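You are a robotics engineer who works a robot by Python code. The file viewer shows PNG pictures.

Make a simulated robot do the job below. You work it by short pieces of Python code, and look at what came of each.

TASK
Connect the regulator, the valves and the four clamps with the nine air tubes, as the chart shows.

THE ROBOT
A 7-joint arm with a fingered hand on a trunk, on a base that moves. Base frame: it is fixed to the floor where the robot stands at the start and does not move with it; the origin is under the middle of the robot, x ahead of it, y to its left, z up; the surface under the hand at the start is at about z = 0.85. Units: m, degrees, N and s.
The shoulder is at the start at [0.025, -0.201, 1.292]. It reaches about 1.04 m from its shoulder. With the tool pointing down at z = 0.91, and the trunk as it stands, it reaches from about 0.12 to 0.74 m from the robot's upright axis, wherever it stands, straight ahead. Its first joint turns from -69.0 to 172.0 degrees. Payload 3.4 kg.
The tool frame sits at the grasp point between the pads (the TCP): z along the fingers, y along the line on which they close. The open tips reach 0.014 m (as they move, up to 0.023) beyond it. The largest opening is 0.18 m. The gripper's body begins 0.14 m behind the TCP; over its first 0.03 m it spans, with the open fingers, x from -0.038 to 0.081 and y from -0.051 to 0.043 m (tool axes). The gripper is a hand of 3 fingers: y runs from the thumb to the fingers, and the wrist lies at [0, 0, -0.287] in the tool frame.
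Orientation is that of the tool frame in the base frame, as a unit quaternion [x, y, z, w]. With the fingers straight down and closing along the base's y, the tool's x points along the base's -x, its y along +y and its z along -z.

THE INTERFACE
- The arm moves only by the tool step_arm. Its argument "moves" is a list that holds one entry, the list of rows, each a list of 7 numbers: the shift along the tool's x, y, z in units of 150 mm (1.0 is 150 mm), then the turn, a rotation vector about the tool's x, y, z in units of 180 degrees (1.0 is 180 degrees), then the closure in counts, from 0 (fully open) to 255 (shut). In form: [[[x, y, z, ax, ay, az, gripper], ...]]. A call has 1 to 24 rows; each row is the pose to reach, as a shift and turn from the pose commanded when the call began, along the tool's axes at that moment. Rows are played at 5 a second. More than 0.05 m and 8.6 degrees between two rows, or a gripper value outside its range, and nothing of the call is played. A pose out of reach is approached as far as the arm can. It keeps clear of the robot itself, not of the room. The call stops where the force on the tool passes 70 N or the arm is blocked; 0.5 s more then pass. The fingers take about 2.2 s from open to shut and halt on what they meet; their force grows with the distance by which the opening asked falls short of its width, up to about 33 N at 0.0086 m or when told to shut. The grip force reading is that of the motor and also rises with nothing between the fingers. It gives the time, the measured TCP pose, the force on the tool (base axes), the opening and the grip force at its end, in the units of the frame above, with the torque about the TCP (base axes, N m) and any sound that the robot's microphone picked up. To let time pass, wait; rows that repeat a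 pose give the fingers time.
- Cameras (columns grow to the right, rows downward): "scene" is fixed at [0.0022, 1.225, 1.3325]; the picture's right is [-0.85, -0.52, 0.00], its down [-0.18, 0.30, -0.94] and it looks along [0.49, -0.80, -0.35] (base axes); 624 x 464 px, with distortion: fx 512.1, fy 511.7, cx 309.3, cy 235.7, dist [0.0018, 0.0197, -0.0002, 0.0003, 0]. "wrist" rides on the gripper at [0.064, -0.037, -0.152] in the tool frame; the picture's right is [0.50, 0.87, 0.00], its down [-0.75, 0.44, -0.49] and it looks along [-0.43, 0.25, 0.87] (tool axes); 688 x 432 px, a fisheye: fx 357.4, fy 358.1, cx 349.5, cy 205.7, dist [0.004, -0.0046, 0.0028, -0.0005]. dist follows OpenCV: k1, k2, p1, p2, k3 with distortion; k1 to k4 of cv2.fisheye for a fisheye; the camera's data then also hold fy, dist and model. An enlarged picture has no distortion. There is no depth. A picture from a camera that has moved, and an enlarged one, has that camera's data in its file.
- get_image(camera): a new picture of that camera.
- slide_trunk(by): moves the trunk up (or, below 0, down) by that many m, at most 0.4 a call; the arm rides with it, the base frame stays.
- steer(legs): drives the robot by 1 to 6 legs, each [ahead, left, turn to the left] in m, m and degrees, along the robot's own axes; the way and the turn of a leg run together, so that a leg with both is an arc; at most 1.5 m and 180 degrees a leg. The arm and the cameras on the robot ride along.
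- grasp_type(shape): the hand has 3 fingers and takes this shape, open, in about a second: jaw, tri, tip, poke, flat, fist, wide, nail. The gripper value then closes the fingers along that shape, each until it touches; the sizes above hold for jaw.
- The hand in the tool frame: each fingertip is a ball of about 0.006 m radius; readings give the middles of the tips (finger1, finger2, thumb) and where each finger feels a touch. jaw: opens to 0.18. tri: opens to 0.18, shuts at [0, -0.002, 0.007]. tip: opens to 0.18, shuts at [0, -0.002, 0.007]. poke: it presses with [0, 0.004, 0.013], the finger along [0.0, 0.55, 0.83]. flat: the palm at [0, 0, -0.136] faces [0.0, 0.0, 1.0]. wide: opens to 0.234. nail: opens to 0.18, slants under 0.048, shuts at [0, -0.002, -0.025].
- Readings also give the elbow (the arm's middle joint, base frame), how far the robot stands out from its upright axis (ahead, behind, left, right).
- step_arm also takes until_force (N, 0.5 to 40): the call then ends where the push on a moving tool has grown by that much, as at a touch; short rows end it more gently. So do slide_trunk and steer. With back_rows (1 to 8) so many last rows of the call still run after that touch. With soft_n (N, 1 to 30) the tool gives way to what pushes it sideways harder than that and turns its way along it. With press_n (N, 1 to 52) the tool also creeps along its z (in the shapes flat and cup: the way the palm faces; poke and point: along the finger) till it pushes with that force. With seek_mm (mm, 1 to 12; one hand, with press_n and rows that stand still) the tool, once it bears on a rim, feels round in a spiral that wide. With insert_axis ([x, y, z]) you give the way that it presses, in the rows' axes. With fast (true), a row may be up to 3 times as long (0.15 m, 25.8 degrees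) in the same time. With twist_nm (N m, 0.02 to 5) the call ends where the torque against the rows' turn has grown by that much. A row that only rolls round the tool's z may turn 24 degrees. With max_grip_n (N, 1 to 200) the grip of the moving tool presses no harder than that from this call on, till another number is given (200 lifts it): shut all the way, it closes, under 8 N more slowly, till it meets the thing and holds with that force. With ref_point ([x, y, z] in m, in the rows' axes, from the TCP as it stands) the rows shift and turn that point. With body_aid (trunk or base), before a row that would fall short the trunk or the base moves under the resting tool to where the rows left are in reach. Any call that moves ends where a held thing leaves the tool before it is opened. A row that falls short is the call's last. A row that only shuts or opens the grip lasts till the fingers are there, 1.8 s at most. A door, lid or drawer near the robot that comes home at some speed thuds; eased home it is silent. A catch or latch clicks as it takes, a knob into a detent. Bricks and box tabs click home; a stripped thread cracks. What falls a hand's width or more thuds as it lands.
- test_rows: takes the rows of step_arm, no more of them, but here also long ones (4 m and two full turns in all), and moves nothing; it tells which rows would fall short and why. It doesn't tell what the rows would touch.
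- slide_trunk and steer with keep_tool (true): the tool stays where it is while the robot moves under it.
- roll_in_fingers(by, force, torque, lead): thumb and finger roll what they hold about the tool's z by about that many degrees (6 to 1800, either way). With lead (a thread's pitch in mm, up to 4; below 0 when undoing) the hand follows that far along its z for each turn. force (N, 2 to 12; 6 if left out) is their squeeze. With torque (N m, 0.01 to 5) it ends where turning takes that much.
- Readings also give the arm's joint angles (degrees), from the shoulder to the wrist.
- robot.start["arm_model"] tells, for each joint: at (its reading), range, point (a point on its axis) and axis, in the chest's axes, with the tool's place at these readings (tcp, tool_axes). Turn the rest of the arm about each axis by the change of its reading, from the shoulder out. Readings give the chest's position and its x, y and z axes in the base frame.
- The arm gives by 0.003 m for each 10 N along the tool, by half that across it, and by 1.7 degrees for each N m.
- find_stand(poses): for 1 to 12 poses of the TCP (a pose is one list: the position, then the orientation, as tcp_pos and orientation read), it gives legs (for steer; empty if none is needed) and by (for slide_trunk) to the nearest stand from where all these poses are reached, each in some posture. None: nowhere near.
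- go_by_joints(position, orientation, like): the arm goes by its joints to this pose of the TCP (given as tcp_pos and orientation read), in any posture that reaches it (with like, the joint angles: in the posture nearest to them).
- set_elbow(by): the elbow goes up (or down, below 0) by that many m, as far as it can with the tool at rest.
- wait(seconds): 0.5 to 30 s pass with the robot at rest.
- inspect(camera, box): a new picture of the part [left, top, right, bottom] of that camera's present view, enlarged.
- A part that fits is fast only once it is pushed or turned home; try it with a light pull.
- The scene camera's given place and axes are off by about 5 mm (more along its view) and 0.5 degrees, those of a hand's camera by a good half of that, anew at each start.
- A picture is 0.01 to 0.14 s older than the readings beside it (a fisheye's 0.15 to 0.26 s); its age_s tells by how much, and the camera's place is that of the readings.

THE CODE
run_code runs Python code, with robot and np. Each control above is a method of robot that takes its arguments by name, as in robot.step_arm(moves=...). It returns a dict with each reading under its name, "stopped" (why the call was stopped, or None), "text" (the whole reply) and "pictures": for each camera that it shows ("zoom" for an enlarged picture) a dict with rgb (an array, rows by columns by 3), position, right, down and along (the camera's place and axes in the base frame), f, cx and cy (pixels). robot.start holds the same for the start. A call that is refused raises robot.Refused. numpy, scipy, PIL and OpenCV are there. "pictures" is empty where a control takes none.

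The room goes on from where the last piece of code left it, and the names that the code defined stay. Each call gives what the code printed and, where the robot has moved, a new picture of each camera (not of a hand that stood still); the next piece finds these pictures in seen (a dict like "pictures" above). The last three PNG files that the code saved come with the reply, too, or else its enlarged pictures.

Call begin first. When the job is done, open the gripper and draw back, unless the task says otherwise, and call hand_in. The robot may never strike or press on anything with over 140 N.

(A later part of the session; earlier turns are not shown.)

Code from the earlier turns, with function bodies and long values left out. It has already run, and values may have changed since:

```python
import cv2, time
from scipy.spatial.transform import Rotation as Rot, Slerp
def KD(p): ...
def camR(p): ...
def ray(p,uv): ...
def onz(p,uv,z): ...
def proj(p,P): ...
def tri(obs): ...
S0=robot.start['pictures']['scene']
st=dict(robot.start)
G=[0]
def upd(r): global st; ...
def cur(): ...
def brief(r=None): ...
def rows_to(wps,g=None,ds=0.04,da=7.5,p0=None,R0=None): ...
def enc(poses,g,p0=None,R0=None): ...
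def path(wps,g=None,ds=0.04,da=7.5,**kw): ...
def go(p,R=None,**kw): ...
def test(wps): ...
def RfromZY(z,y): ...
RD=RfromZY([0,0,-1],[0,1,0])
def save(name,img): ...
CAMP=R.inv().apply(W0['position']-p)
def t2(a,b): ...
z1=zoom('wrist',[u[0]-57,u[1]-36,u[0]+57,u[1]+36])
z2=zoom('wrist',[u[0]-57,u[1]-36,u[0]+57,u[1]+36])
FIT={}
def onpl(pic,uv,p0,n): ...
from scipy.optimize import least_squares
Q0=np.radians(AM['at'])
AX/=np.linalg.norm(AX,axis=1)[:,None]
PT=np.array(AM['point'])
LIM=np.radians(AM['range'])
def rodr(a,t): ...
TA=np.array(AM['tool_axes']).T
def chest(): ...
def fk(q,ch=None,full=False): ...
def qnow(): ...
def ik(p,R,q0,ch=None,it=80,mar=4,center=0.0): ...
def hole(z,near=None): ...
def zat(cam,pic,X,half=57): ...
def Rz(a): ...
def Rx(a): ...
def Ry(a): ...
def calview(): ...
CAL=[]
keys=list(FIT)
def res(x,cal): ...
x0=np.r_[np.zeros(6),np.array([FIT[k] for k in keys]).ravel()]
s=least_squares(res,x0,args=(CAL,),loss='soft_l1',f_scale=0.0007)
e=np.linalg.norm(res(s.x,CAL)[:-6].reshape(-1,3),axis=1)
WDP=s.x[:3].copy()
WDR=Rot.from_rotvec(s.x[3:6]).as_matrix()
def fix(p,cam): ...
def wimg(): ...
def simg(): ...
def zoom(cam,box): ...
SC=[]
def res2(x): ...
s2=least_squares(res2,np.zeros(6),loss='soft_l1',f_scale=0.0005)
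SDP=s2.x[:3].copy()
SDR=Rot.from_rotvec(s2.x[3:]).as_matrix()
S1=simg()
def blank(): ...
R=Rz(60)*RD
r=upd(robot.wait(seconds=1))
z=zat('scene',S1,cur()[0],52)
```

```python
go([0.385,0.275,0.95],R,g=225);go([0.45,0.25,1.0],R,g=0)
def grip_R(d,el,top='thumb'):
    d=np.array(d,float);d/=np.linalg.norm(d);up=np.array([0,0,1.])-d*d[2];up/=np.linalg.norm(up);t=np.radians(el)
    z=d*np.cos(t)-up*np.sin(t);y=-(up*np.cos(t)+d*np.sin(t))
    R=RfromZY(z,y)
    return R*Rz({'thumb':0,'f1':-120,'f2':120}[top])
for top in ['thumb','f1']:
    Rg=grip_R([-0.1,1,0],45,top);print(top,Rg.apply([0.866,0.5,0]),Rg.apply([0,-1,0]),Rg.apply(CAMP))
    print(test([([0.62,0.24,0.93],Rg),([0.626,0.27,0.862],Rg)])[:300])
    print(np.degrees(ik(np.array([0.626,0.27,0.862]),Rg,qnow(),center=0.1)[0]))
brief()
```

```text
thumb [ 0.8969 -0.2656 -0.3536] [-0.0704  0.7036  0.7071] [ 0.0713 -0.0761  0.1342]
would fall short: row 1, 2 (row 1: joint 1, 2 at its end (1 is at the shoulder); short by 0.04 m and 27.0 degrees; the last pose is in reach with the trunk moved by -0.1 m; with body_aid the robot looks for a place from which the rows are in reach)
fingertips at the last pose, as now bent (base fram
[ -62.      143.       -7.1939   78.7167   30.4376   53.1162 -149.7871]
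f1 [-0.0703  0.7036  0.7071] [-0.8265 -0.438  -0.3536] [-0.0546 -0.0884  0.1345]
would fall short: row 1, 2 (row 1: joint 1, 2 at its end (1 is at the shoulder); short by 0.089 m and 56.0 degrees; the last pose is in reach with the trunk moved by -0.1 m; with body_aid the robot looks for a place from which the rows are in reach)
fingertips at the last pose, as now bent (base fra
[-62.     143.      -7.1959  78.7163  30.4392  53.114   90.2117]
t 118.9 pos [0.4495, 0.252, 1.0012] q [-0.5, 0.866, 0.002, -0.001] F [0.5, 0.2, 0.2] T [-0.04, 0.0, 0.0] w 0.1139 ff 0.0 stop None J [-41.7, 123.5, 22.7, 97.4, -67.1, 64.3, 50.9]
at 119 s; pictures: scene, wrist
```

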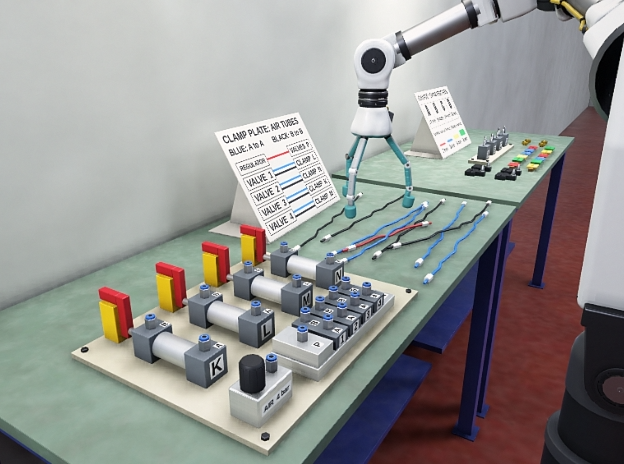

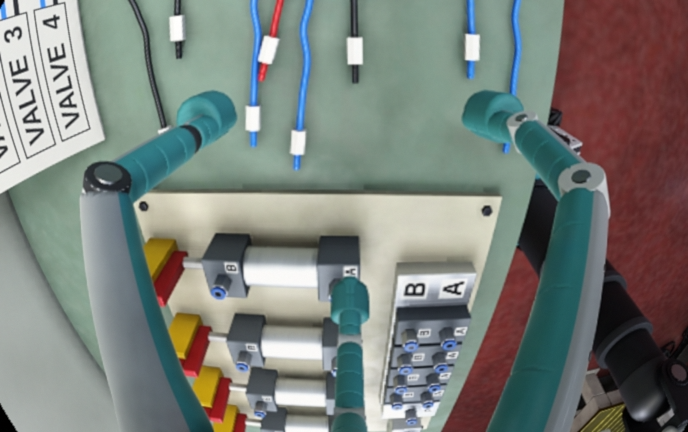

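```python
def chest_at(x,y,h,dz): 
    return np.array([x,y,1.2915+dz])+Rz(h).apply([0.007,-0.006,0]),Rz(h).as_matrix()@Ry(-1).as_matrix()
SEEDS=np.radians([[-40,120,30,100,-70,60,60],[10,60,10,90,-40,60,0],[30,40,0,90,0,60,0],[0,90,0,80,-60,40,-90]])
def margin(q): return np.degrees(np.minimum(q-LIM[:,0],LIM[:,1]-q))
def bestik(p,R,ch,ign7=True):
    best=(-99,None)
    for s0 in SEEDS[:3]:
        q,e=ik(np.array(p,float),R,s0,ch,it=60,mar=0,center=0.15)
        if e<2e-3:
            m=margin(q)[:6].min()
            if m>best[0]:best=(m,q)
    return best
def ins_R(lean_az,th,top='thumb'):
    e=np.array([np.cos(np.radians(lean_az)),np.sin(np.radians(lean_az)),0]);d=np.array([0,0,-1.]);t=np.radians(th)
    z=d*np.cos(t)-e*np.sin(t);y=-(e*np.cos(t)+d*np.sin(t))
    return RfromZY(z,y)*Rz({'thumb':0,'f1':-120,'f2':120}[top])
PS={'pick far':([0.62,0.26,0.862],grip_R([0,1,0],45,'f1')),'pick near':([0.33,0.22,0.862],grip_R([0,1,0],45,'f1')),
'ins +Y':([0.37,0.55,0.945],ins_R(90,28,'f1')),'ins -X':([0.37,0.55,0.945],ins_R(180,28,'f1')),'pick2':([0.4,0.1,0.862],grip_R([0,-1,0],45,'thumb')),'insB +X':([0.577,0.6,0.945],ins_R(0,28,'thumb')),'insB +Y':([0.577,0.6,0.945],ins_R(90,28,'f1'))}
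t0=time.time()
for dz in [0.12,-0.05,-0.15,-0.25]:
  for bx,by in [(-0.05,0.62),(-0.15,0.62),(-0.05,0.8)]:
    ch=chest_at(bx,by,0,dz);o=[]
    for n,(p,R) in PS.items():
        m,q=bestik(p,R,ch);o.append('%s %d'%(n,m))
    print(dz,bx,by,o)
print(time.time()-t0)
```

```text
0.12 -0.05 0.62 ['pick far -99', 'pick near -99', 'ins +Y -99', 'ins -X 10', 'pick2 18', 'insB +X -99', 'insB +Y 4']
0.12 -0.15 0.62 ['pick far -99', 'pick near -99', 'ins +Y -99', 'ins -X -99', 'pick2 10', 'insB +X -99', 'insB +Y -99']
0.12 -0.05 0.8 ['pick far -99', 'pick near -99', 'ins +Y -99', 'ins -X 13', 'pick2 13', 'insB +X -99', 'insB +Y 14']
-0.05 -0.05 0.62 ['pick far -99', 'pick near 27', 'ins +Y -99', 'ins -X -99', 'pick2 11', 'insB +X -99', 'insB +Y 14']
-0.05 -0.15 0.62 ['pick far -99', 'pick near 2', 'ins +Y -99', 'ins -X -99', 'pick2 11', 'insB +X -99', 'insB +Y -99']
-0.05 -0.05 0.8 ['pick far -99', 'pick near -99', 'ins +Y 1', 'ins -X 5', 'pick2 15', 'insB +X 1', 'insB +Y -99']
-0.15 -0.05 0.62 ['pick far -99', 'pick near 27', 'ins +Y -99', 'ins -X 0', 'pick2 15', 'insB +X -99', 'insB +Y -99']
-0.15 -0.15 0.62 ['pick far -99', 'pick near 20', 'ins +Y -99', 'ins -X 0', 'pick2 9', 'insB +X -99', 'insB +Y -99']
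-0.15 -0.05 0.8 ['pick far -99', 'pick near 21', 'ins +Y 3', 'ins -X 7', 'pick2 27', 'insB +X 0', 'insB +Y -99']
-0.25 -0.05 0.62 ['pick far -99', 'pick near 18', 'ins +Y -99', 'ins -X 2', 'pick2 15', 'insB +X -99', 'insB +Y -99']
-0.25 -0.15 0.62 ['pick far -99', 'pick near 32', 'ins +Y -99', 'ins -X 0', 'pick2 8', 'insB +X -99', 'insB +Y -99']
-0.25 -0.05 0.8 ['pick far -99', 'pick near 14', 'ins +Y 3', 'ins -X 13', 'pick2 30', 'insB +X -99', 'insB +Y -99']
9.400270223617554
at 119 s; pictures: none, as the robot has not moved
```

```python
from scipy.spatial import cKDTree
rng=np.random.default_rng(0);N=1500000
QS=rng.uniform(LIM[:4,0],LIM[:4,1],(N,4))
RS=Rot.identity(N);TS=np.zeros((N,3))
for i in range(4):
    Ri=Rot.from_rotvec(np.outer(QS[:,i]-Q0[i],AX[i]));TS+=RS.apply(PT[i]-Ri.apply(PT[i]));RS=RS*Ri
    if i==2: EL=RS.apply(PT[3])+TS
WS=RS.apply(PT[5])+TS;ok=(EL[:,1]<-0.2)|(EL[:,0]>0.22);QS,WS,EL=QS[ok],WS[ok],EL[ok];RSm=RS.as_matrix()[ok].astype(np.float32);KT=cKDTree(WS)
# wrist angles: R = R5(q5-a)R6(q6-b)R7(q7-c); go to the straight wrist
A5=AX[4];A6=AX[5]-A5*(AX[5]@A5);A6/=np.linalg.norm(A6);B=np.c_[np.cross(A6,A5),A6,A5]
R6b=rodr(A6,-Q0[5]);print('straight?',R6b@AX[6],A5)
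def cands(p,R,ch,rad=0.02):
    cp,cR=ch;Rm=cR.T@R.as_matrix();w=cR.T@(np.array(p)-cp)-0.287*Rm[:,2]
    I=KT.query_ball_point(w,rad)
    if not I:return np.zeros((0,7)),np.zeros((0,3))
    M=B.T@np.transpose(RSm[I],(0,2,1))@(Rm@TA.T@R6b.T)@B
    e=Rot.from_matrix(M).as_euler('ZYZ');wr=lambda a:(a+np.pi)%(2*np.pi)-np.pi
    q1=np.c_[QS[I],wr(e[:,0]+Q0[4]),e[:,1],wr(e[:,2]+Q0[6])];q2=np.c_[QS[I],wr(e[:,0]+np.pi+Q0[4]),-e[:,1],wr(e[:,2]+np.pi+Q0[6])]
    return np.r_[q1,q2],np.r_[EL[I],EL[I]]
def best(p,R,ch,n=6):
    q,el=cands(p,R,ch)
    if not len(q):return -99,None
    m=margin(q)[:,:n].min(1)-50*(q[:,5]<0);i=m.argmax();return m[i],q[i]
q,el=cands(*cur(),chest());i=np.abs(q-qnow()).max(1).argmin();print(np.degrees(q[i]),st['joint angles'])
for dz in [0.12,0,-0.1,-0.2,-0.3]:
  for bx,by in [(-0.03,0.55),(-0.03,0.7),(-0.15,0.7),(-0.03,0.85)]:
    ch=chest_at(bx,by,0,dz)
    print(dz,bx,by,['%s %d'%(n,best(p,R,ch)[0]) for n,(p,R) in PS.items()])
```

```text
straight? [ 0.9289  0.3693 -0.0283] [ 0.9289  0.3693 -0.0282]
[-43.3519 118.029   26.4135  96.7041 -71.2147  67.741   49.5321] [-41.7, 123.5, 22.7, 97.4, -67.1, 64.3, 50.9]
0.12 -0.03 0.55 ['pick far -99', 'pick near 57', 'ins +Y 22', 'ins -X 16', 'pick2 25', 'insB +X -99', 'insB +Y 7']
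0.12 -0.03 0.7 ['pick far -99', 'pick near 35', 'ins +Y 24', 'ins -X 3', 'pick2 25', 'insB +X 9', 'insB +Y 25']
0.12 -0.15 0.7 ['pick far -99', 'pick near 16', 'ins +Y 29', 'ins -X 21', 'pick2 34', 'insB +X -99', 'insB +Y -99']
0.12 -0.03 0.85 ['pick far -99', 'pick near -99', 'ins +Y 23', 'ins -X 11', 'pick2 32', 'insB +X 15', 'insB +Y 32']
0 -0.03 0.55 ['pick far 31', 'pick near 53', 'ins +Y 22', 'ins -X 18', 'pick2 21', 'insB +X -99', 'insB +Y 14']
0 -0.03 0.7 ['pick far -99', 'pick near 34', 'ins +Y 25', 'ins -X 7', 'pick2 24', 'insB +X 12', 'insB +Y 25']
0 -0.15 0.7 ['pick far -99', 'pick near 26', 'ins +Y 20', 'ins -X 27', 'pick2 25', 'insB +X -99', 'insB +Y 17']
0 -0.03 0.85 ['pick far -99', 'pick near 5', 'ins +Y 21', 'ins -X 9', 'pick2 27', 'insB +X 10', 'insB +Y 26']
-0.1 -0.03 0.55 ['pick far 31', 'pick near 47', 'ins +Y 24', 'ins -X 16', 'pick2 10', 'insB +X 0', 'insB +Y 12']
-0.1 -0.03 0.7 ['pick far -99', 'pick near 34', 'ins +Y 22', 'ins -X 5', 'pick2 24', 'insB +X 6', 'insB +Y 17']
-0.1 -0.15 0.7 ['pick far -99', 'pick near 22', 'ins +Y 23', 'ins -X 25', 'pick2 29', 'insB +X -99', 'insB +Y 17']
-0.1 -0.03 0.85 ['pick far -99', 'pick near 6', 'ins +Y 15', 'ins -X 7', 'pick2 30', 'insB +X 6', 'insB +Y 20']
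-0.2 -0.03 0.55 ['pick far 24', 'pick near 42', 'ins +Y 22', 'ins -X 17', 'pick2 18', 'insB +X -99', 'insB +Y 8']
-0.2 -0.03 0.7 ['pick far -99', 'pick near 26', 'ins +Y 20', 'ins -X 8', 'pick2 28', 'insB +X 0', 'insB +Y 16']
-0.2 -0.15 0.7 ['pick far -99', 'pick near 19', 'ins +Y 13', 'ins -X 27', 'pick2 25', 'insB +X -99', 'insB +Y 10']
-0.2 -0.03 0.85 ['pick far -99', 'pick near 3', 'ins +Y 13', 'ins -X 11', 'pick2 39', 'insB +X 0', 'insB +Y 15']
-0.3 -0.03 0.55 ['pick far 20', 'pick near 32', 'ins +Y 15', 'ins -X 25', 'pick2 16', 'insB +X -99', 'insB +Y 4']
-0.3 -0.03 0.7 ['pick far -99', 'pick near 18', 'ins +Y 17', 'ins -X 15', 'pick2 27', 'insB +X -15', 'insB +Y 9']
-0.3 -0.15 0.7 ['pick far -99', 'pick near 14', 'ins +Y 14', 'ins -X 34', 'pick2 20', 'insB +X -99', 'insB +Y -99']
-0.3 -0.03 0.85 ['pick far -99', 'pick near -2', 'ins +Y 10', 'ins -X 19', 'pick2 34', 'insB +X -13', 'insB +Y 14']
at 119 s; pictures: none, as the robot has not moved
```

```python
ch=chest_at(-0.03,0.58,0,0)
for top in ['thumb','f1']:
  for n,(p,R) in {'pick far':([0.62,0.26,0.862],grip_R([0,1,0],45,top)),'pick near':([0.33,0.22,0.862],grip_R([0,1,0],45,top)),'mid':([0.4,0.4,1.02],grip_R([0,1,0],90,top)),
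    'ins +Y':([0.37,0.55,0.945],ins_R(90,28,top)),'ins 135':([0.37,0.55,0.945],ins_R(135,28,top)),'ins -X':([0.37,0.55,0.945],ins_R(180,28,top)),'pick2':([0.4,0.1,0.862],grip_R([0,-1,0],45,top)),'ins -Y':([0.47,0.55,0.945],ins_R(-90,28,top)),'ins +X':([0.47,0.55,0.945],ins_R(0,28,top))}.items():
    m,q=best(p,R,ch);print(top,n,round(m),None if q is None else np.round(np.degrees(q)), None if q is None else np.round(fk(q,ch,True)[2][3],2))
```

```text
thumb pick far 25 [  63.   43.  -79.   27.  -49.   88. -116.] [0.27 0.14 1.17]
thumb pick near 51 [   5.   86.  -44.   89.  -41.   64. -118.] [ 0.02 -0.    1.25]
thumb mid 30 [ 100.   56. -105.  114.  -86.   82.  -33.] [0.24 0.08 1.33]
thumb ins +Y 24 [ 101.    7. -117.   99.  -83.   91.   -3.] [0.38 0.36 1.36]
thumb ins 135 13 [  83.   17. -104.  117. -118.  102.  -33.] [0.37 0.29 1.24]
thumb ins -X 16 [  77.   31. -104.  128. -138.   86.  -77.] [0.33 0.21 1.21]
thumb pick2 25 [  79.   61. -119.  101. -133.   90.  146.] [0.2  0.06 1.24]
thumb ins -Y 45 [ 64.  45. -78.  99. -90.  64. 137.] [0.26 0.13 1.18]
thumb ins +X 25 [  94.   14. -121.   60.  -52.   90.   37.] [0.37 0.31 1.31]
f1 pick far 25 [ 63.  43. -79.  27. -49.  88. 124.] [0.27 0.14 1.17]
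f1 pick near 51 [  5.  86. -44.  89. -41.  64. 122.] [ 0.02 -0.    1.25]
f1 mid 30 [ 100.   56. -105.  114.  -86.   82. -153.] [0.24 0.08 1.33]
f1 ins +Y 24 [ 101.    7. -117.   99.  -83.   91. -123.] [0.38 0.36 1.36]
f1 ins 135 13 [  83.   17. -104.  117. -118.  102. -153.] [0.37 0.29 1.24]
f1 ins -X 16 [  77.   31. -104.  128. -138.   86.  163.] [0.33 0.21 1.21]
f1 pick2 25 [  79.   61. -119.  101. -133.   90.   26.] [0.2  0.06 1.24]
f1 ins -Y 45 [ 64.  45. -78.  99. -90.  64.  17.] [0.26 0.13 1.18]
f1 ins +X 25 [  94.   14. -121.   60.  -52.   90.  -83.] [0.37 0.31 1.31]
at 119 s; pictures: none, as the robot has not moved
```

```python
go([0.40,0.2,1.1],g=150)
Rg=grip_R([0,1,0],45)
r=upd(robot.go_by_joints(position=[0.33,0.17,1.03],orientation=list(Rg.as_quat()),like=[20,75,-55,95,-45,70,-110]));brief();print(r['elbow'])
go([0.30,0.19,0.93],Rg,g=150);upd(robot.wait(seconds=0.6));brief()
w1=wimg();za=zat('wrist',w1,[0.295,0.235,0.856]);zb=zat('scene',S1,[0.295,0.235,0.856],52)
```

```text
t 124.9 pos [0.329, 0.1691, 1.0308] q [0.924, -0.002, 0.0, -0.383] F [-0.3, 1.1, -0.2] T [0.03, 0.0, -0.02] w 0.0737 ff 0.1 stop None J [35.9, 97.8, -57.7, 84.4, -37.3, 83.4, -114.0]
[-0.0157, 0.0385, 1.3197]
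t 127.4 pos [0.3021, 0.1893, 0.9289] q [0.924, 0.002, -0.002, -0.383] F [0.2, 0.2, 0.2] T [0.0, 0.02, -0.02] w 0.0737 ff 0.1 stop None J [30.5, 96.4, -67.2, 87.7, -34.4, 71.0, -123.8]
at 127 s; pictures: scene, wrist, 287_zoom.png, 288_zoom.png
```

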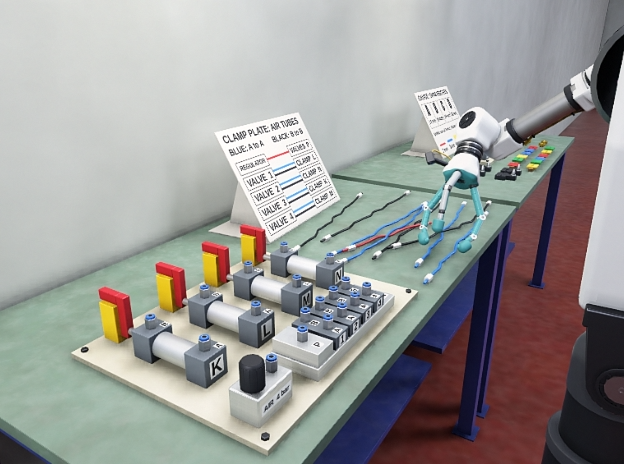

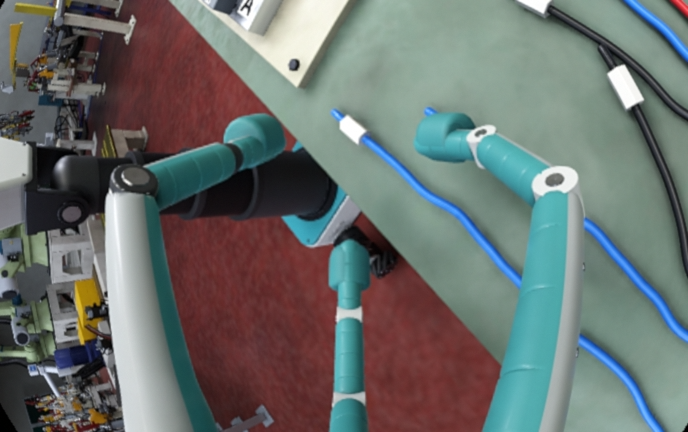

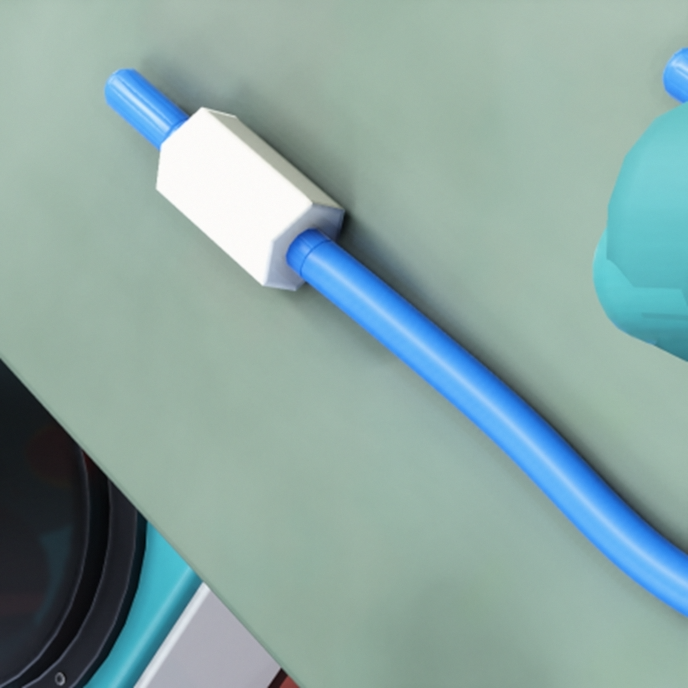

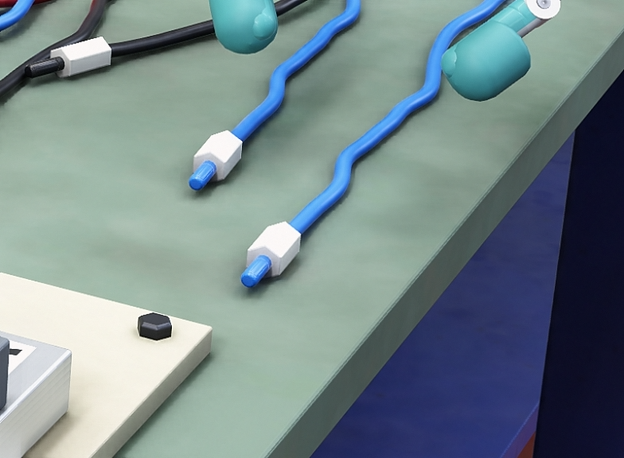

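```python
SL=0.010;SR=0.0069;TR=0.003;TL=0.026
def masks(z,col):
    im=cv2.GaussianBlur(z['rgb'],(3,3),0).astype(int);r,g,b=im[...,0],im[...,1],im[...,2];mx=im.max(2);mn=im.min(2)
    green=(g-r>9)&(g-b>6)
    teal=(g-r>30)&(np.abs(g-b)<35)&(b-r>25)
    wh=(mx-mn<30)&(mx>125)&~green&(r-b<22)
    tb={'b':(b-r>55)&(b-g>30),'k':(mx<95)&(mx-mn<28)&(g-b<4),'r':(r-g>70)&(r>120)}[col]
    tb=cv2.morphologyEx(tb.astype(np.uint8),cv2.MORPH_CLOSE,np.ones((7,7),np.uint8))>0
    return wh,tb,teal
def pz(z,P):
    Q=(np.asarray(P)-z['position'])@camR(z);return np.stack([z['f']*Q[...,0]/Q[...,2]+z['cx'],z['f']*Q[...,1]/Q[...,2]+z['cy']],-1)
def frame(d,roll):
    a=np.cross(d,[1,0,0.]) if abs(d[0])<0.9 else np.cross(d,[0,1,0.]);a/=np.linalg.norm(a);b=np.cross(d,a)
    return np.c_[a*np.cos(roll)+b*np.sin(roll),-a*np.sin(roll)+b*np.cos(roll),d]
def ring(r,s,n): t=np.arange(n)*2*np.pi/n;return np.c_[r*np.cos(t),r*np.sin(t),np.full(n,s)]
PARTS=[np.r_[ring(SR,-SL,6),ring(SR,SL,6)],np.r_[ring(TR,SL,24),ring(TR,TL-0.0012,24),ring(TR-0.001,TL,24)],np.r_[ring(TR,-SL,24),ring(TR,-SL-0.008,24)]]
def hulls(z,c,F):
    o=[]
    for P in PARTS:
        u=pz(z,c+P@F.T);I=cv2.convexHull(u.astype(np.float32),returnPoints=False).ravel();o.append((u[I],P[I]))
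    return o
def samp(m,u):
    u=np.asarray(u,np.float32);return cv2.remap(m,u[...,0],u[...,1],cv2.INTER_LINEAR,borderValue=0)
def edgepts(z,c,F):
    H=hulls(z,c,F);L=[]
    for k,(u,P) in enumerate(H):
        cen=u.mean(0);n=len(u)
        for i in range(n):
            a,b=u[i],u[(i+1)%n];ln=np.linalg.norm(b-a)
            if ln<1e-3: continue
            nn=np.array([b[1]-a[1],a[0]-b[0]])/ln
            if nn@(a-cen)<0:nn=-nn
            m=max(1,int(ln/(5 if z['cam']=='wrist' else 2.5)))
            for t in (np.arange(m)+.5)/m:
                q=a+(b-a)*t;X=P[i]+(P[(i+1)%n]-P[i])*t
                if k==2 and X[2]<-SL-0.0078: continue
                if k and abs(X[2])<SL+0.0003: continue
                if any(j!=k and cv2.pointPolygonTest(H[j][0].astype(np.float32),(float(q[0]),float(q[1])),True)>-2 for j in range(3)): continue
                L.append((k,*q,*nn,*X))
    return np.array(L)
def fitend(Z,col,c,d,roll=None,steps=(0.004,0.003,0.002,0.0012,0.0008,0.0008),prior=None):
    if roll is None:
        o=[fitend(Z,col,c,d,r,steps,prior) for r in (0,0.35,0.7)];return max(o,key=lambda e:e['score'])
    c=np.array(c,float);d=np.array(d,float)/np.linalg.norm(d);F=frame(d,roll);c0=c.copy();d0=d.copy()
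    MS=[[m.astype(np.float32) for m in masks(z,col)] for z in Z]
    for rng_ in steps:
        O=[];tot=0
        for z,(wh,tb,te) in zip(Z,MS):
            L=edgepts(z,c,F);sc=z['f']/((c-z['position'])@z['along']);K=int(rng_*sc)+5;t=np.arange(-K,K+1)
            U=L[:,None,1:3]+L[:,None,3:5]*t[None,:,None]
            v=np.where(L[:,:1]==0,samp(wh,U),samp(tb,U));tl=samp(te,U)
            cs=np.c_[np.zeros(len(v)),np.cumsum(v,1)];h=4;j=np.arange(h,2*K+1-h)
            g=((cs[:,j]-cs[:,j-h])-(cs[:,j+h]-cs[:,j]))/h
            jj=(g-0.35*np.abs(t[j]-.5)/K).argmax(1);I=np.arange(len(L));gg=g[I,jj];off=t[j[jj]]-.5
            occ=np.maximum(tl[I,np.minimum(j[jj]+3,2*K)],tl[I,np.minimum(j[jj]+6,2*K)])>0.3
            ok=(gg>0.6)&~occ;tot+=len(L)
            O.append((z,L[ok,5:8],L[ok,1:3]+L[ok,3:5]*off[ok,None],L[ok,3:5],sc))
        def f(x):
            F2=Rot.from_rotvec(x[3:]).as_matrix()@F;c2=c+x[:3]
            r=[((pz(z,c2+X@F2.T)-u)*n).sum(1)/sc for z,X,u,n,sc in O]
            return np.concatenate(r+[(c2-c0)*0.03,(F2[:,2]-d0)*0.0005,x[3:]*0.0005]+([prior(c2,F2[:,2])] if prior else []))
        s=least_squares(f,np.zeros(6),loss='cauchy',f_scale=rng_/4,x_scale=[1e-3]*3+[0.05]*3)
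        F=Rot.from_rotvec(s.x[3:]).as_matrix()@F;c=c+s.x[:3]
    n=sum(len(o[1]) for o in O);r=s.fun[:n]
    return dict(c=c,d=F[:,2],F=F,tip=c+TL*F[:,2],score=np.exp(-(r/0.0003)**2).sum()/max(tot,1),n=[len(o[1]) for o in O])
def over(Z,e,name='o.png',pts=(),half=0.04,H=400):
    ims=[]
    for z in Z:
        im=z['rgb'].copy()
        if e is not None:
            for u,_ in hulls(z,e['c'],e['F']): cv2.polylines(im,[np.round(u*16).astype(np.int32)],True,(255,0,255),1,cv2.LINE_AA,4)
        for X in pts: cv2.drawMarker(im,tuple(int(a) for a in np.round(pz(z,X))),(255,255,0),cv2.MARKER_CROSS,10,1)
        if e is not None and half:
            u=pz(z,e['c']+0.005*e['d']);h=half*z['f']/((e['c']-z['position'])@z['along'])
            im=cv2.warpAffine(im,np.array([[H/2/h,0,H/2-u[0]*H/2/h],[0,H/2/h,H/2-u[1]*H/2/h]]),(H,H),flags=cv2.INTER_CUBIC)
        else: im=cv2.resize(im,(int(im.shape[1]*H/im.shape[0]),H),interpolation=cv2.INTER_AREA)
        ims.append(im)
    save(name,np.hstack(ims))
c,e=tri([(za,(250,198)),(zb,(274,249))]);t_,e2=tri([(za,(118,82)),(zb,(249,280))]);print(c,e,t_,e2,np.linalg.norm(t_-c))
t0=time.time();E=fitend([za,zb],'b',c,t_-c);print(E,time.time()-t0);over([za,zb],E,half=0.03)
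```

```text
[0.3024 0.2581 0.8577] [np.float64(0.0008492301245369076), np.float64(0.0008492301245369882)] [0.3016 0.2863 0.8576] [np.float64(0.0009135051617459439), np.float64(0.0009135051617458348)] 0.02824722350493304
{'c': array([0.3024, 0.2606, 0.8565]), 'd': array([-0.0113,  0.9991,  0.041 ]), 'F': array([[ 0.0642, -0.9979, -0.0113],
       [ 0.0416, -0.0086,  0.9991],
       [-0.9971, -0.0646,  0.041 ]]), 'tip': array([0.3021, 0.2866, 0.8576]), 'score': np.float64(0.6375479937618344), 'n': [121, 42]} 0.9263670444488525
at 127 s; pictures: o.png
```

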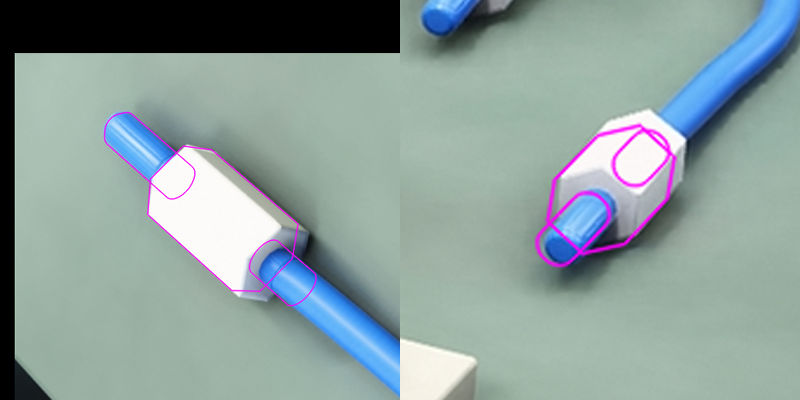

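```python
zf=fix(z1,'wrist')
def P_(u,h): return onz(zf,u,h)
print('len',np.linalg.norm(P_((232,347),.8565)-P_((400,438),.8565)),'wid',np.linalg.norm(P_((232,347),.8565)-P_((285,239),.8565)),'tip',np.linalg.norm(P_((258,293),.8565)-P_((123,222),.8565)))
def setdims(sl,sr,tl):
    global SL,SR,TL,PARTS
    SL,SR,TL=sl,sr,tl
    PARTS=[np.r_[ring(SR,-SL,6),ring(SR,SL,6)],np.r_[ring(TR,SL,24),ring(TR,TL-0.0012,24),ring(TR-0.001,TL,24)],np.r_[ring(TR,-SL,24),ring(TR,-SL-0.008,24)]]
zg=fix(z2,'wrist')
c1=P_((343,338),.8565);t1=P_((123,222),.8565)
for dims in [(0.010,0.0069,0.026),(0.011,0.0069,0.027),(0.011,0.0075,0.027),(0.011,0.0072,0.028),(0.011,0.0075,0.028),(0.011,0.0075,0.029)]:
    setdims(*dims);e1=fitend([zf,zg],'k',c1,t1-c1);E=fitend([za,zb],'b',c,t_-c);print(dims,e1['score'],e1['c'],E['score'],E['c'])
over([zf,zg,za,zb],e1,half=0.03);over([za,zb],E,'o2.png',half=0.03)
```

```text
len 0.0223023146137897 wid 0.014003818100459295 tip 0.01691674041503524
(0.01, 0.0069, 0.026) 0.583493975982907 [ 0.4506 -0.2959  0.8549] 0.6375479937618344 [0.3024 0.2606 0.8565]
(0.011, 0.0069, 0.027) 0.6450909273889365 [ 0.4505 -0.295   0.8549] 0.6223833264019875 [0.3025 0.2595 0.8565]
(0.011, 0.0075, 0.027) 0.6274426712375039 [ 0.4508 -0.2949  0.8543] 0.6022064168320163 [0.3026 0.2593 0.8567]
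(0.011, 0.0072, 0.028) 0.6580573773537554 [ 0.4506 -0.2936  0.8546] 0.621780630718762 [0.3026 0.2589 0.8566]
(0.011, 0.0075, 0.028) 0.6183926452131651 [ 0.4508 -0.2952  0.8543] 0.5987065714692233 [0.3026 0.2588 0.8567]
(0.011, 0.0075, 0.029) 0.6103672819633371 [ 0.4508 -0.2949  0.8542] 0.5706856662676744 [0.3026 0.2579 0.8566]
at 127 s; pictures: o.png, o2.png
```

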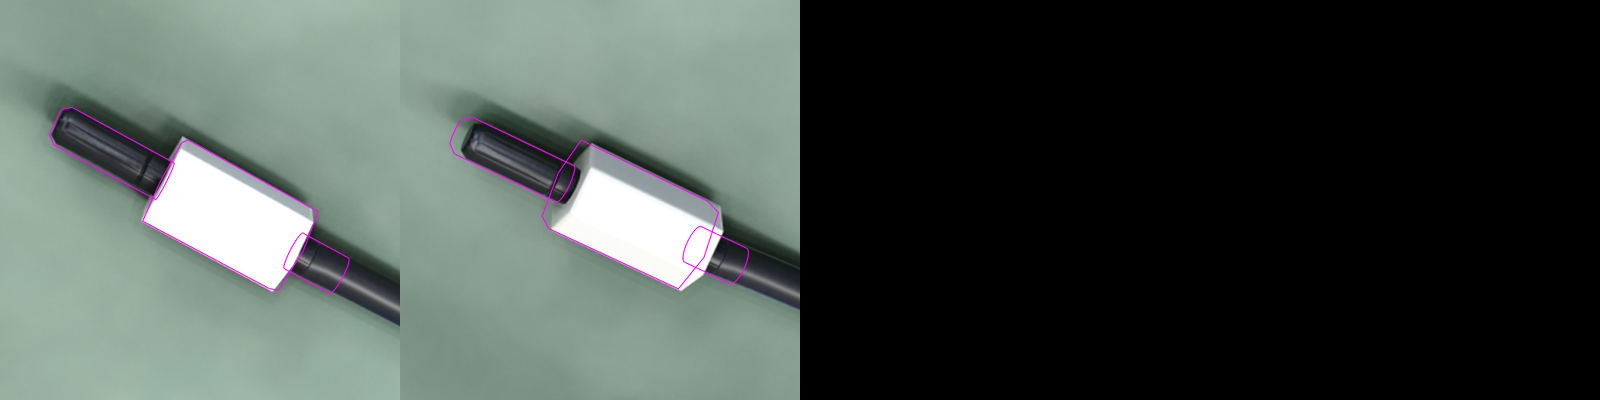

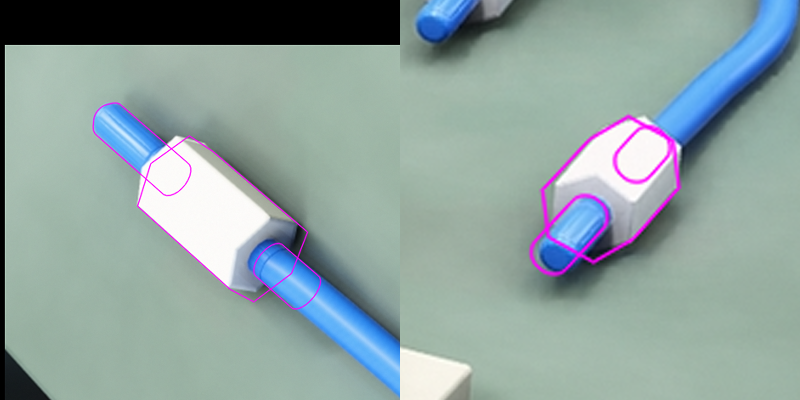

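```python
setdims(0.011,0.0069,0.028)
def zprior(z0=0.8565): return lambda c,d: np.array([(c[2]-z0)*10,d[2]*0.01])
E=fitend([za],'b',c,t_-c,prior=zprior());print(E['c'],E['d'],E['score'])
def grip(g,n=3,**kw):
    G[0]=g;return upd(robot.step_arm(moves=[[[0,0,0,0,0,0,g]]*n],**kw))
def wait(s): return upd(robot.wait(seconds=s))
def touch():
    return [l for l in st['text'].split('\n') if l.startswith(('touch','fingertips','sound','mean'))]
r=upd(robot.grasp_type(shape='tip'));G[0]=0
grip(211)
d=E['d']*[1,1,0];d/=np.linalg.norm(d);Rg=grip_R(d,40)
pin=E['c']-0.005*d;pin[2]=0.8565
pf=pin-Rg.apply([0,0.0076,0.007])
go(pf+[0,0,0.03],Rg);go(pf+[0,0,0.010],Rg);wait(0.5);brief();print(pf,touch())
def both(X,h=57):
    w=wimg();return [zat('wrist',w,X,h),zat('scene',S1,X,52)]
Z=both(pin);E=fitend(Z[:1],'b',E['c'],E['d'],prior=zprior());print(E['c'],E['d'],E['score']);over(Z,E,pts=[cur()[0]+cur()[1].apply(f) for f in st['fingertips']],H=500)
```

```text
[0.3025 0.2595 0.8565] [-0.0193  0.9998  0.0079] 0.7858911476613301
t 133.7 pos [0.3025, 0.2543, 0.8747] q [0.907, 0.005, -0.004, -0.421] F [-1.7, 0.6, 0.0] T [0.0, 0.01, -0.03] w 0.0302 ff 0.1 stop None J [27.5, 89.9, -70.0, 90.0, -32.2, 64.0, -125.8]
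[0.3026 0.254  0.8668] ['mean force: [0.24, -0.28, -0.16]', 'fingertips: [[0.0181, 0.011, 0.0078], [-0.0188, 0.0113, 0.0067], [-0.0002, -0.0214, 0.0072]]']
[0.3018 0.2576 0.8565] [-0.0172  0.9999  0.0004] 0.7290550982213397
at 134 s; pictures: scene, wrist, o.png
```

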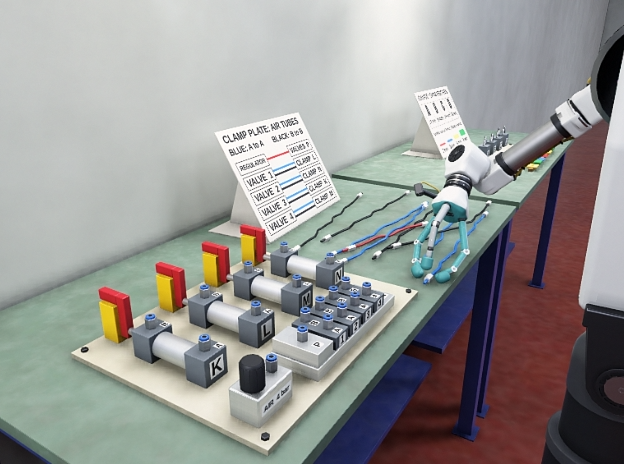

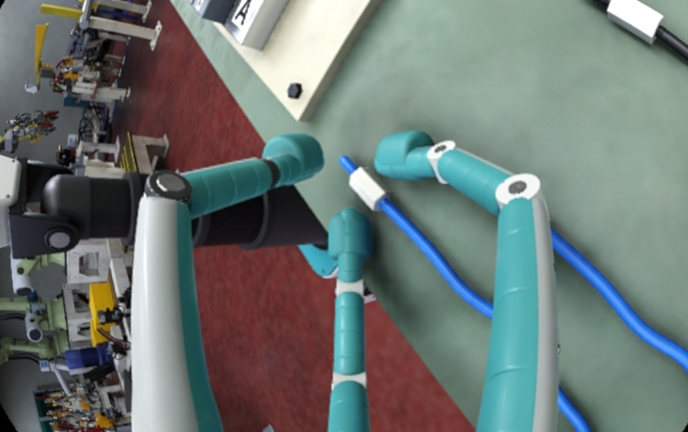

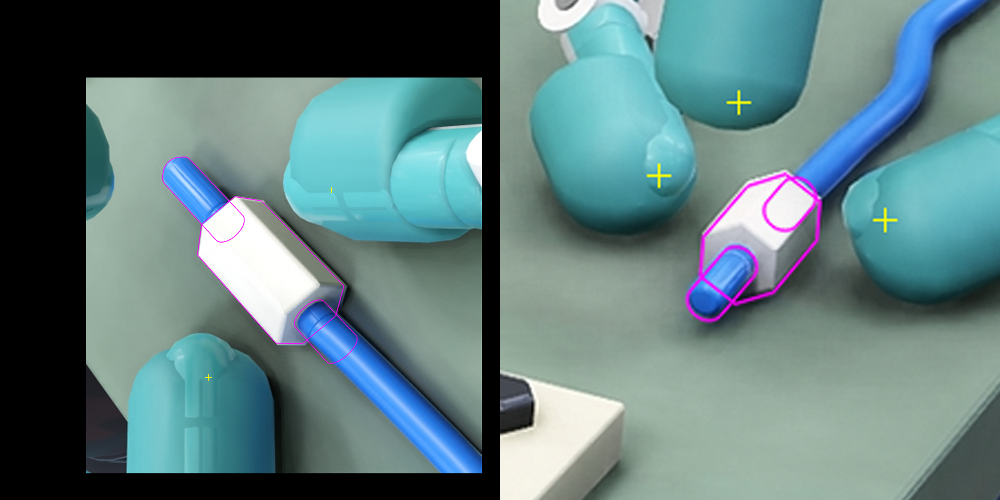

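```python
def rel(dp,n=None,g=None,ds=0.02,dR=None,hold=0,**kw):
    p,R=cur();dp=np.array(dp,float);g0=G[0];g=g0 if g is None else g;G[0]=g
    rv=np.zeros(3) if dR is None else R.inv().apply(dR.as_rotvec())
    n=n or max(1,int(np.ceil(np.linalg.norm(dp)/ds)),int(np.ceil(np.degrees(np.linalg.norm(rv))/6)))
    rows=[[*map(float,R.inv().apply(dp)*i/n/0.15),*map(float,rv*i/n/np.pi),float(g0+(g-g0)*i/n)] for i in range(1,n+1)]
    r=upd(robot.step_arm(moves=[rows+[rows[-1]]*hold],**kw))
    if r['stopped']:print('STOP',r['stopped'][:90])
    return r
rel([0,-0.001,-0.012],ds=0.001,until_force=2);brief();print(touch())
rel([0,0,-0.002],n=4,g=226,hold=2,max_grip_n=15);brief();print(touch())
Z=both(pin);over(Z,E,'o1.png',H=500)
grip(245,4);brief();print(touch())
Z=both(pin);E2=fitend(Z,'b',E['c'],E['d']);over(Z,E2,'o2.png',H=500);print(E2['c'],E2['d'])
```

```text
STOP stopped in row 10: the force on the tool changed by as much as was asked; the commanded po
t 136.3 pos [0.3025, 0.2518, 0.8699] q [0.907, 0.005, -0.004, -0.421] F [0.2, -0.3, 1.5] T [0.03, 0.02, 0.01] w 0.0311 ff 0.0 stop stopped in row 10: the force on the tool changed by as much as was asked; the commanded pose now lies on the row's line, as far along as the tool got J [27.2, 89.3, -70.1, 89.1, -32.2, 64.0, -126.3]
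['fingertips: [[0.019, 0.0112, 0.0079], [-0.0191, 0.0106, 0.0082], [-0.0002, -0.0214, 0.0072]]', 'touch: [[0.0169, 0.0141, 0.0142], [-0.017, 0.0134, 0.0148], -]']
t 137.9 pos [0.3031, 0.2531, 0.8692] q [0.906, 0.005, -0.004, -0.423] F [-0.4, 0.0, 1.1] T [0.02, -0.01, 0.02] w 0.0206 ff 0.0 stop None J [27.1, 89.2, -70.1, 89.0, -32.1, 64.0, -126.6]
['mean force: [-0.26, -0.48, 2.4]', 'fingertips: [[0.0153, 0.0075, 0.0073], [-0.0153, 0.0094, 0.0071], [-0.001, -0.0168, 0.0071]]', 'touch: [[0.0125, 0.0121, 0.0151], [-0.013, 0.0114, 0.0152], -]']
t 139.3 pos [0.3018, 0.2541, 0.8672] q [0.907, 0.004, -0.004, -0.422] F [0.2, 1.0, 0.4] T [0.03, -0.01, 0.03] w 0.0116 ff 14.3 stop None J [27.1, 89.2, -70.2, 89.1, -32.2, 63.8, -126.6]
['mean force: [-0.1, -0.27, 0.25]', 'fingertips: [[0.0095, 0.0013, 0.0061], [-0.0087, 0.0006, 0.0063], [0.0001, -0.0026, 0.0029]]', 'touch: [[0.006, 0.0033, 0.0094], [-0.0062, 0.0029, 0.0104], [0.0001, -0.0009, 0.007]]']
[0.3044 0.2617 0.8616] [-0.0734  0.9961 -0.0486]
at 139 s; pictures: scene, wrist, o1.png, o2.png
```

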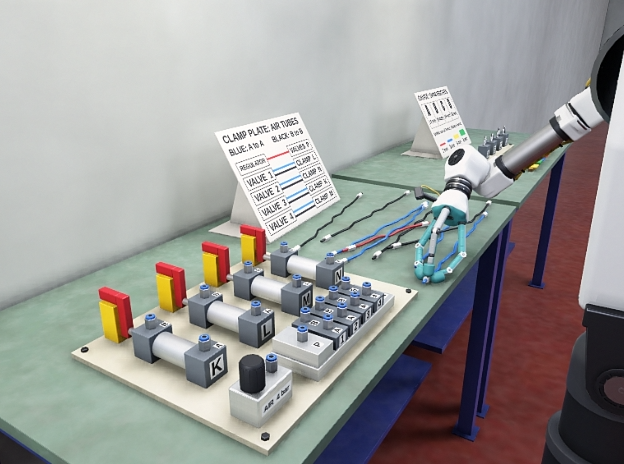

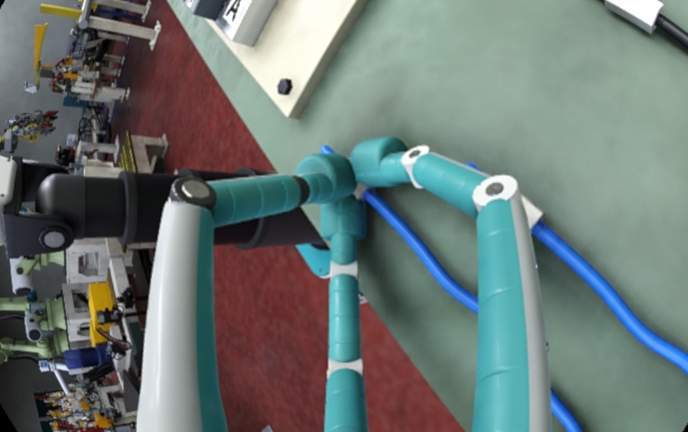

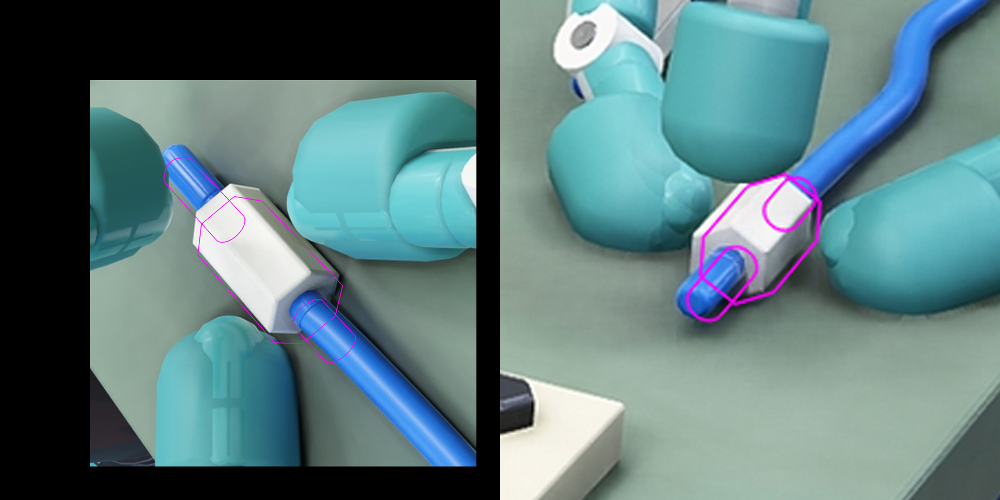

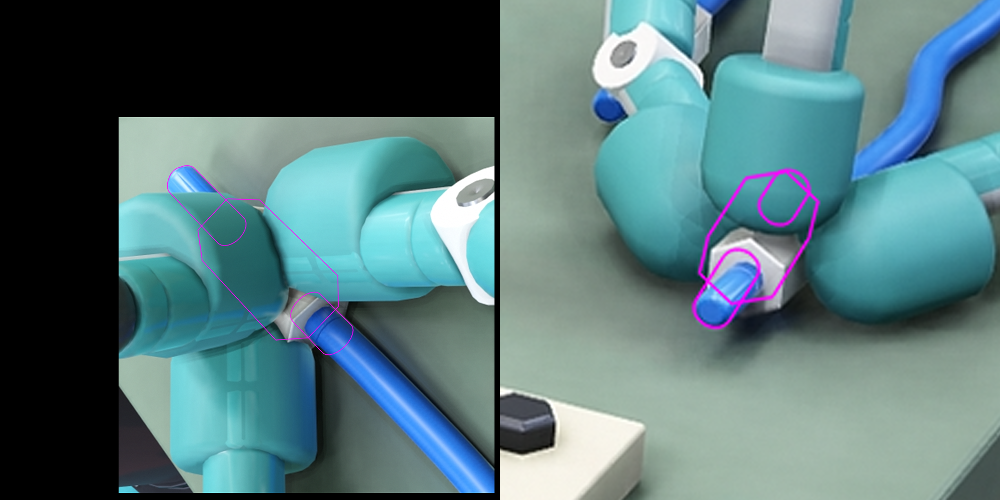

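```python
rel([0,0,0.03],ds=0.005,hold=1);brief();print(touch())
Z=both(cur()[0]+[0,0.005,-0.008]);over(Z,None,H=600)
```

```text
t 141.0 pos [0.3025, 0.2534, 0.8976] q [0.907, 0.004, -0.004, -0.422] F [0.3, -1.0, 0.1] T [-0.02, 0.0, 0.03] w 0.0117 ff 15.1 stop None J [27.9, 92.1, -68.8, 91.9, -32.0, 64.9, -124.4]
['fingertips: [[0.0095, 0.0013, 0.0061], [-0.0087, 0.0006, 0.0063], [-0.0003, -0.0011, 0.0016]]', 'touch: [[0.0065, 0.0023, 0.0101], [-0.0067, 0.0022, 0.0098], [-0.0002, -0.0013, 0.0057]]']
at 141 s; pictures: scene, wrist, o.png
```

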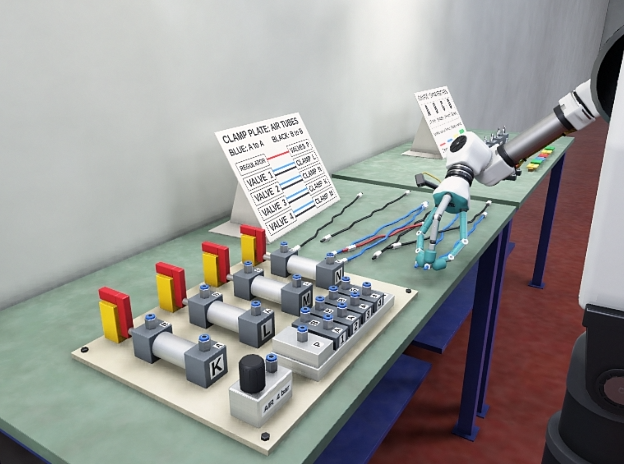

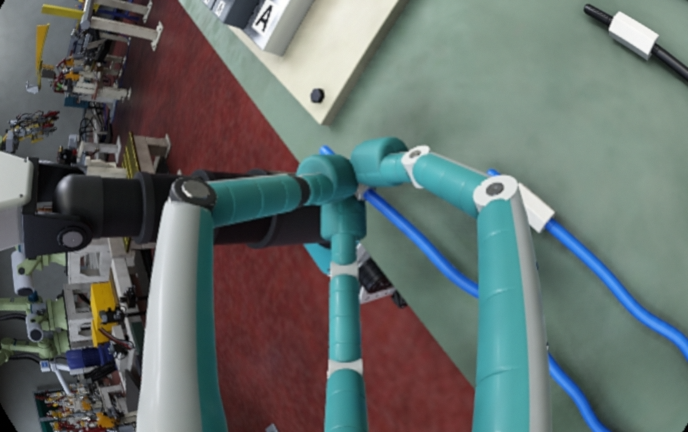

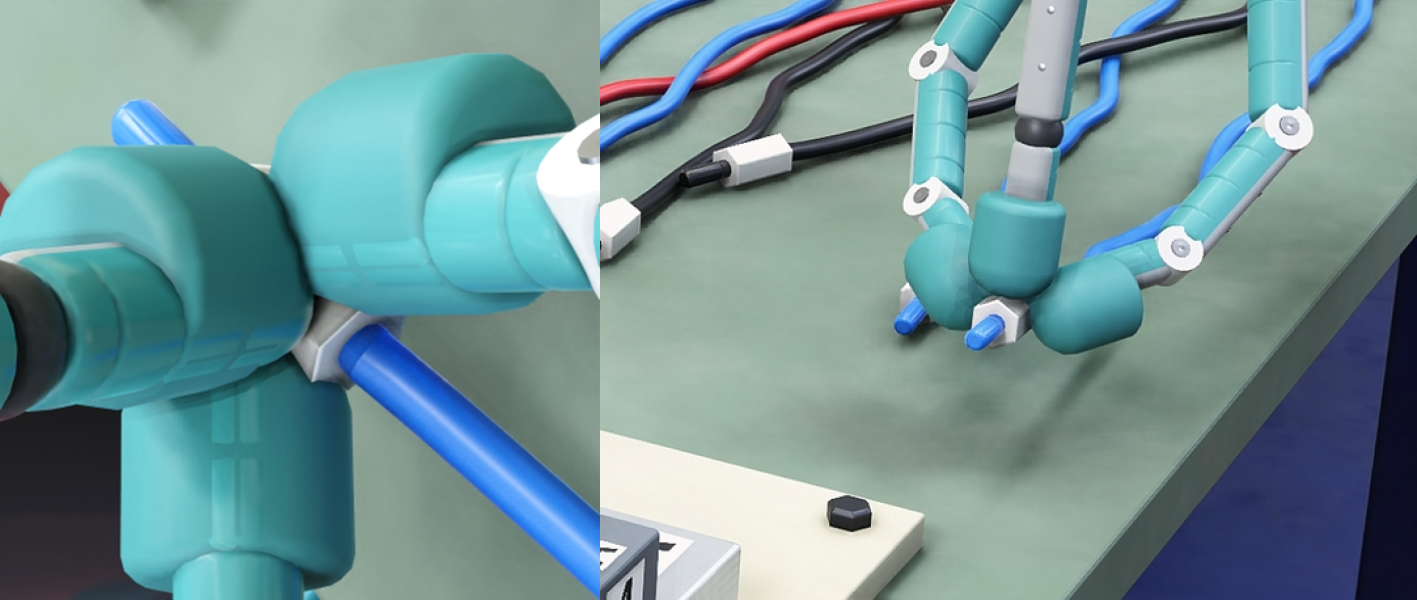

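```python
def inhand(E):
    p,R=cur();c=R.inv().apply(E['c']-p);d=R.inv().apply(E['d']);print('in hand c',c,'d',d,'theta',round(np.degrees(np.arccos(d[2])),1),'tip',c+TL*d,'score',round(E['score'],2),E['n']);return c,d
p,R=cur()
E2=fitend(Z,'b',E['c']+[0,0.002,0.032],E['d']);HC,HD=inhand(E2);over(Z,E2,'o1.png')
wait(4);print(touch())
Z=both(E2['c']);E2=fitend(Z,'b',E2['c'],E2['d']);HC,HD=inhand(E2);over(Z,E2,'o2.png')
```

```text
in hand c [ 0.0021 -0.0014  0.0114] d [-0.063  -0.6382  0.7673] theta 39.9 tip [ 0.0004 -0.0193  0.0329] score 0.21 [51, 19]
['mean force: [-0.11, -0.08, -0.02]', 'fingertips: [[0.0095, 0.0013, 0.0061], [-0.0087, 0.0006, 0.0063], [-0.0003, -0.0011, 0.0016]]', 'touch: [[0.0059, 0.0036, 0.0099], [-0.0068, 0.0034, 0.0104], [0.0, -0.0023, 0.0064]]']
in hand c [ 0.0022 -0.0012  0.0111] d [-0.0593 -0.643   0.7635] theta 40.2 tip [ 0.0005 -0.0192  0.0325] score 0.19 [47, 19]
at 145 s; pictures: scene, wrist, o1.png, o2.png
```

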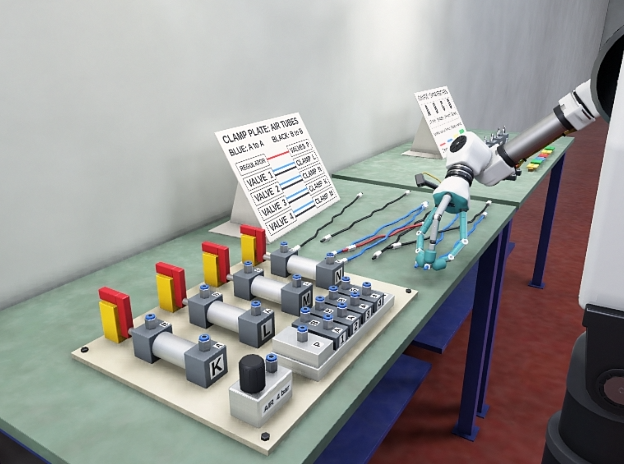

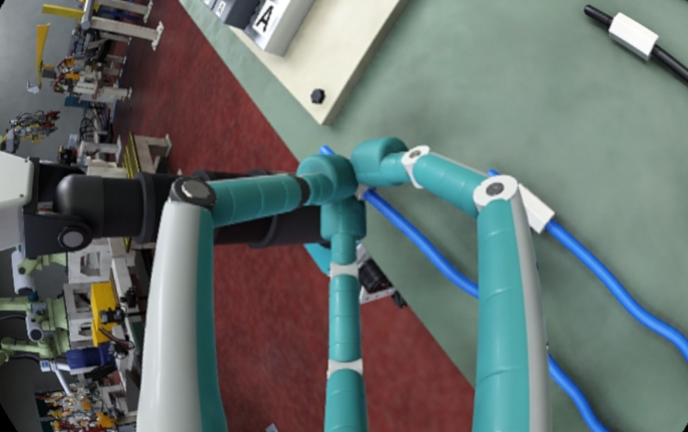

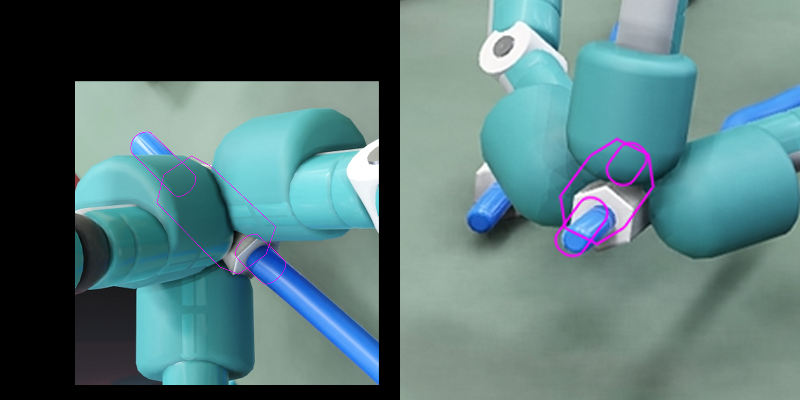

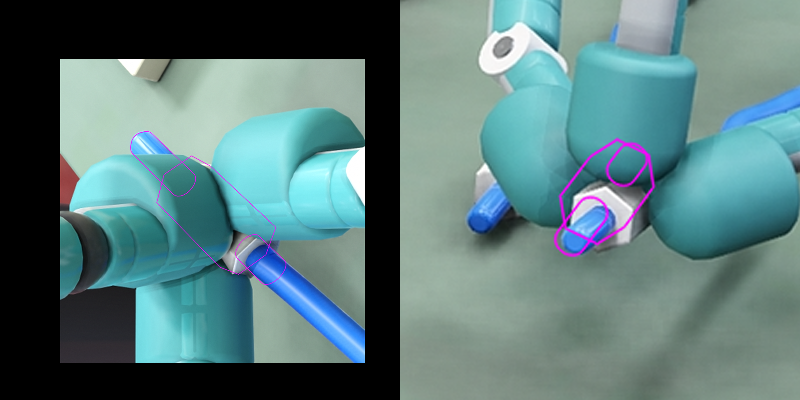

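```python
Ri=ins_R(80,40)
wps=[([0.31,0.27,0.95],grip_R([0,1,0],55)),([0.33,0.33,1.02],grip_R([0,1,0],95)),([0.345,0.42,1.02],Ri)]
print(test(wps))
```

```text
every row is in reach
fingertips at the last pose, as now bent (base frame): [[0.352, 0.414, 1.016], [0.334, 0.417, 1.016], [0.344, 0.42, 1.017]]
at 145 s; pictures: scene, wrist
```

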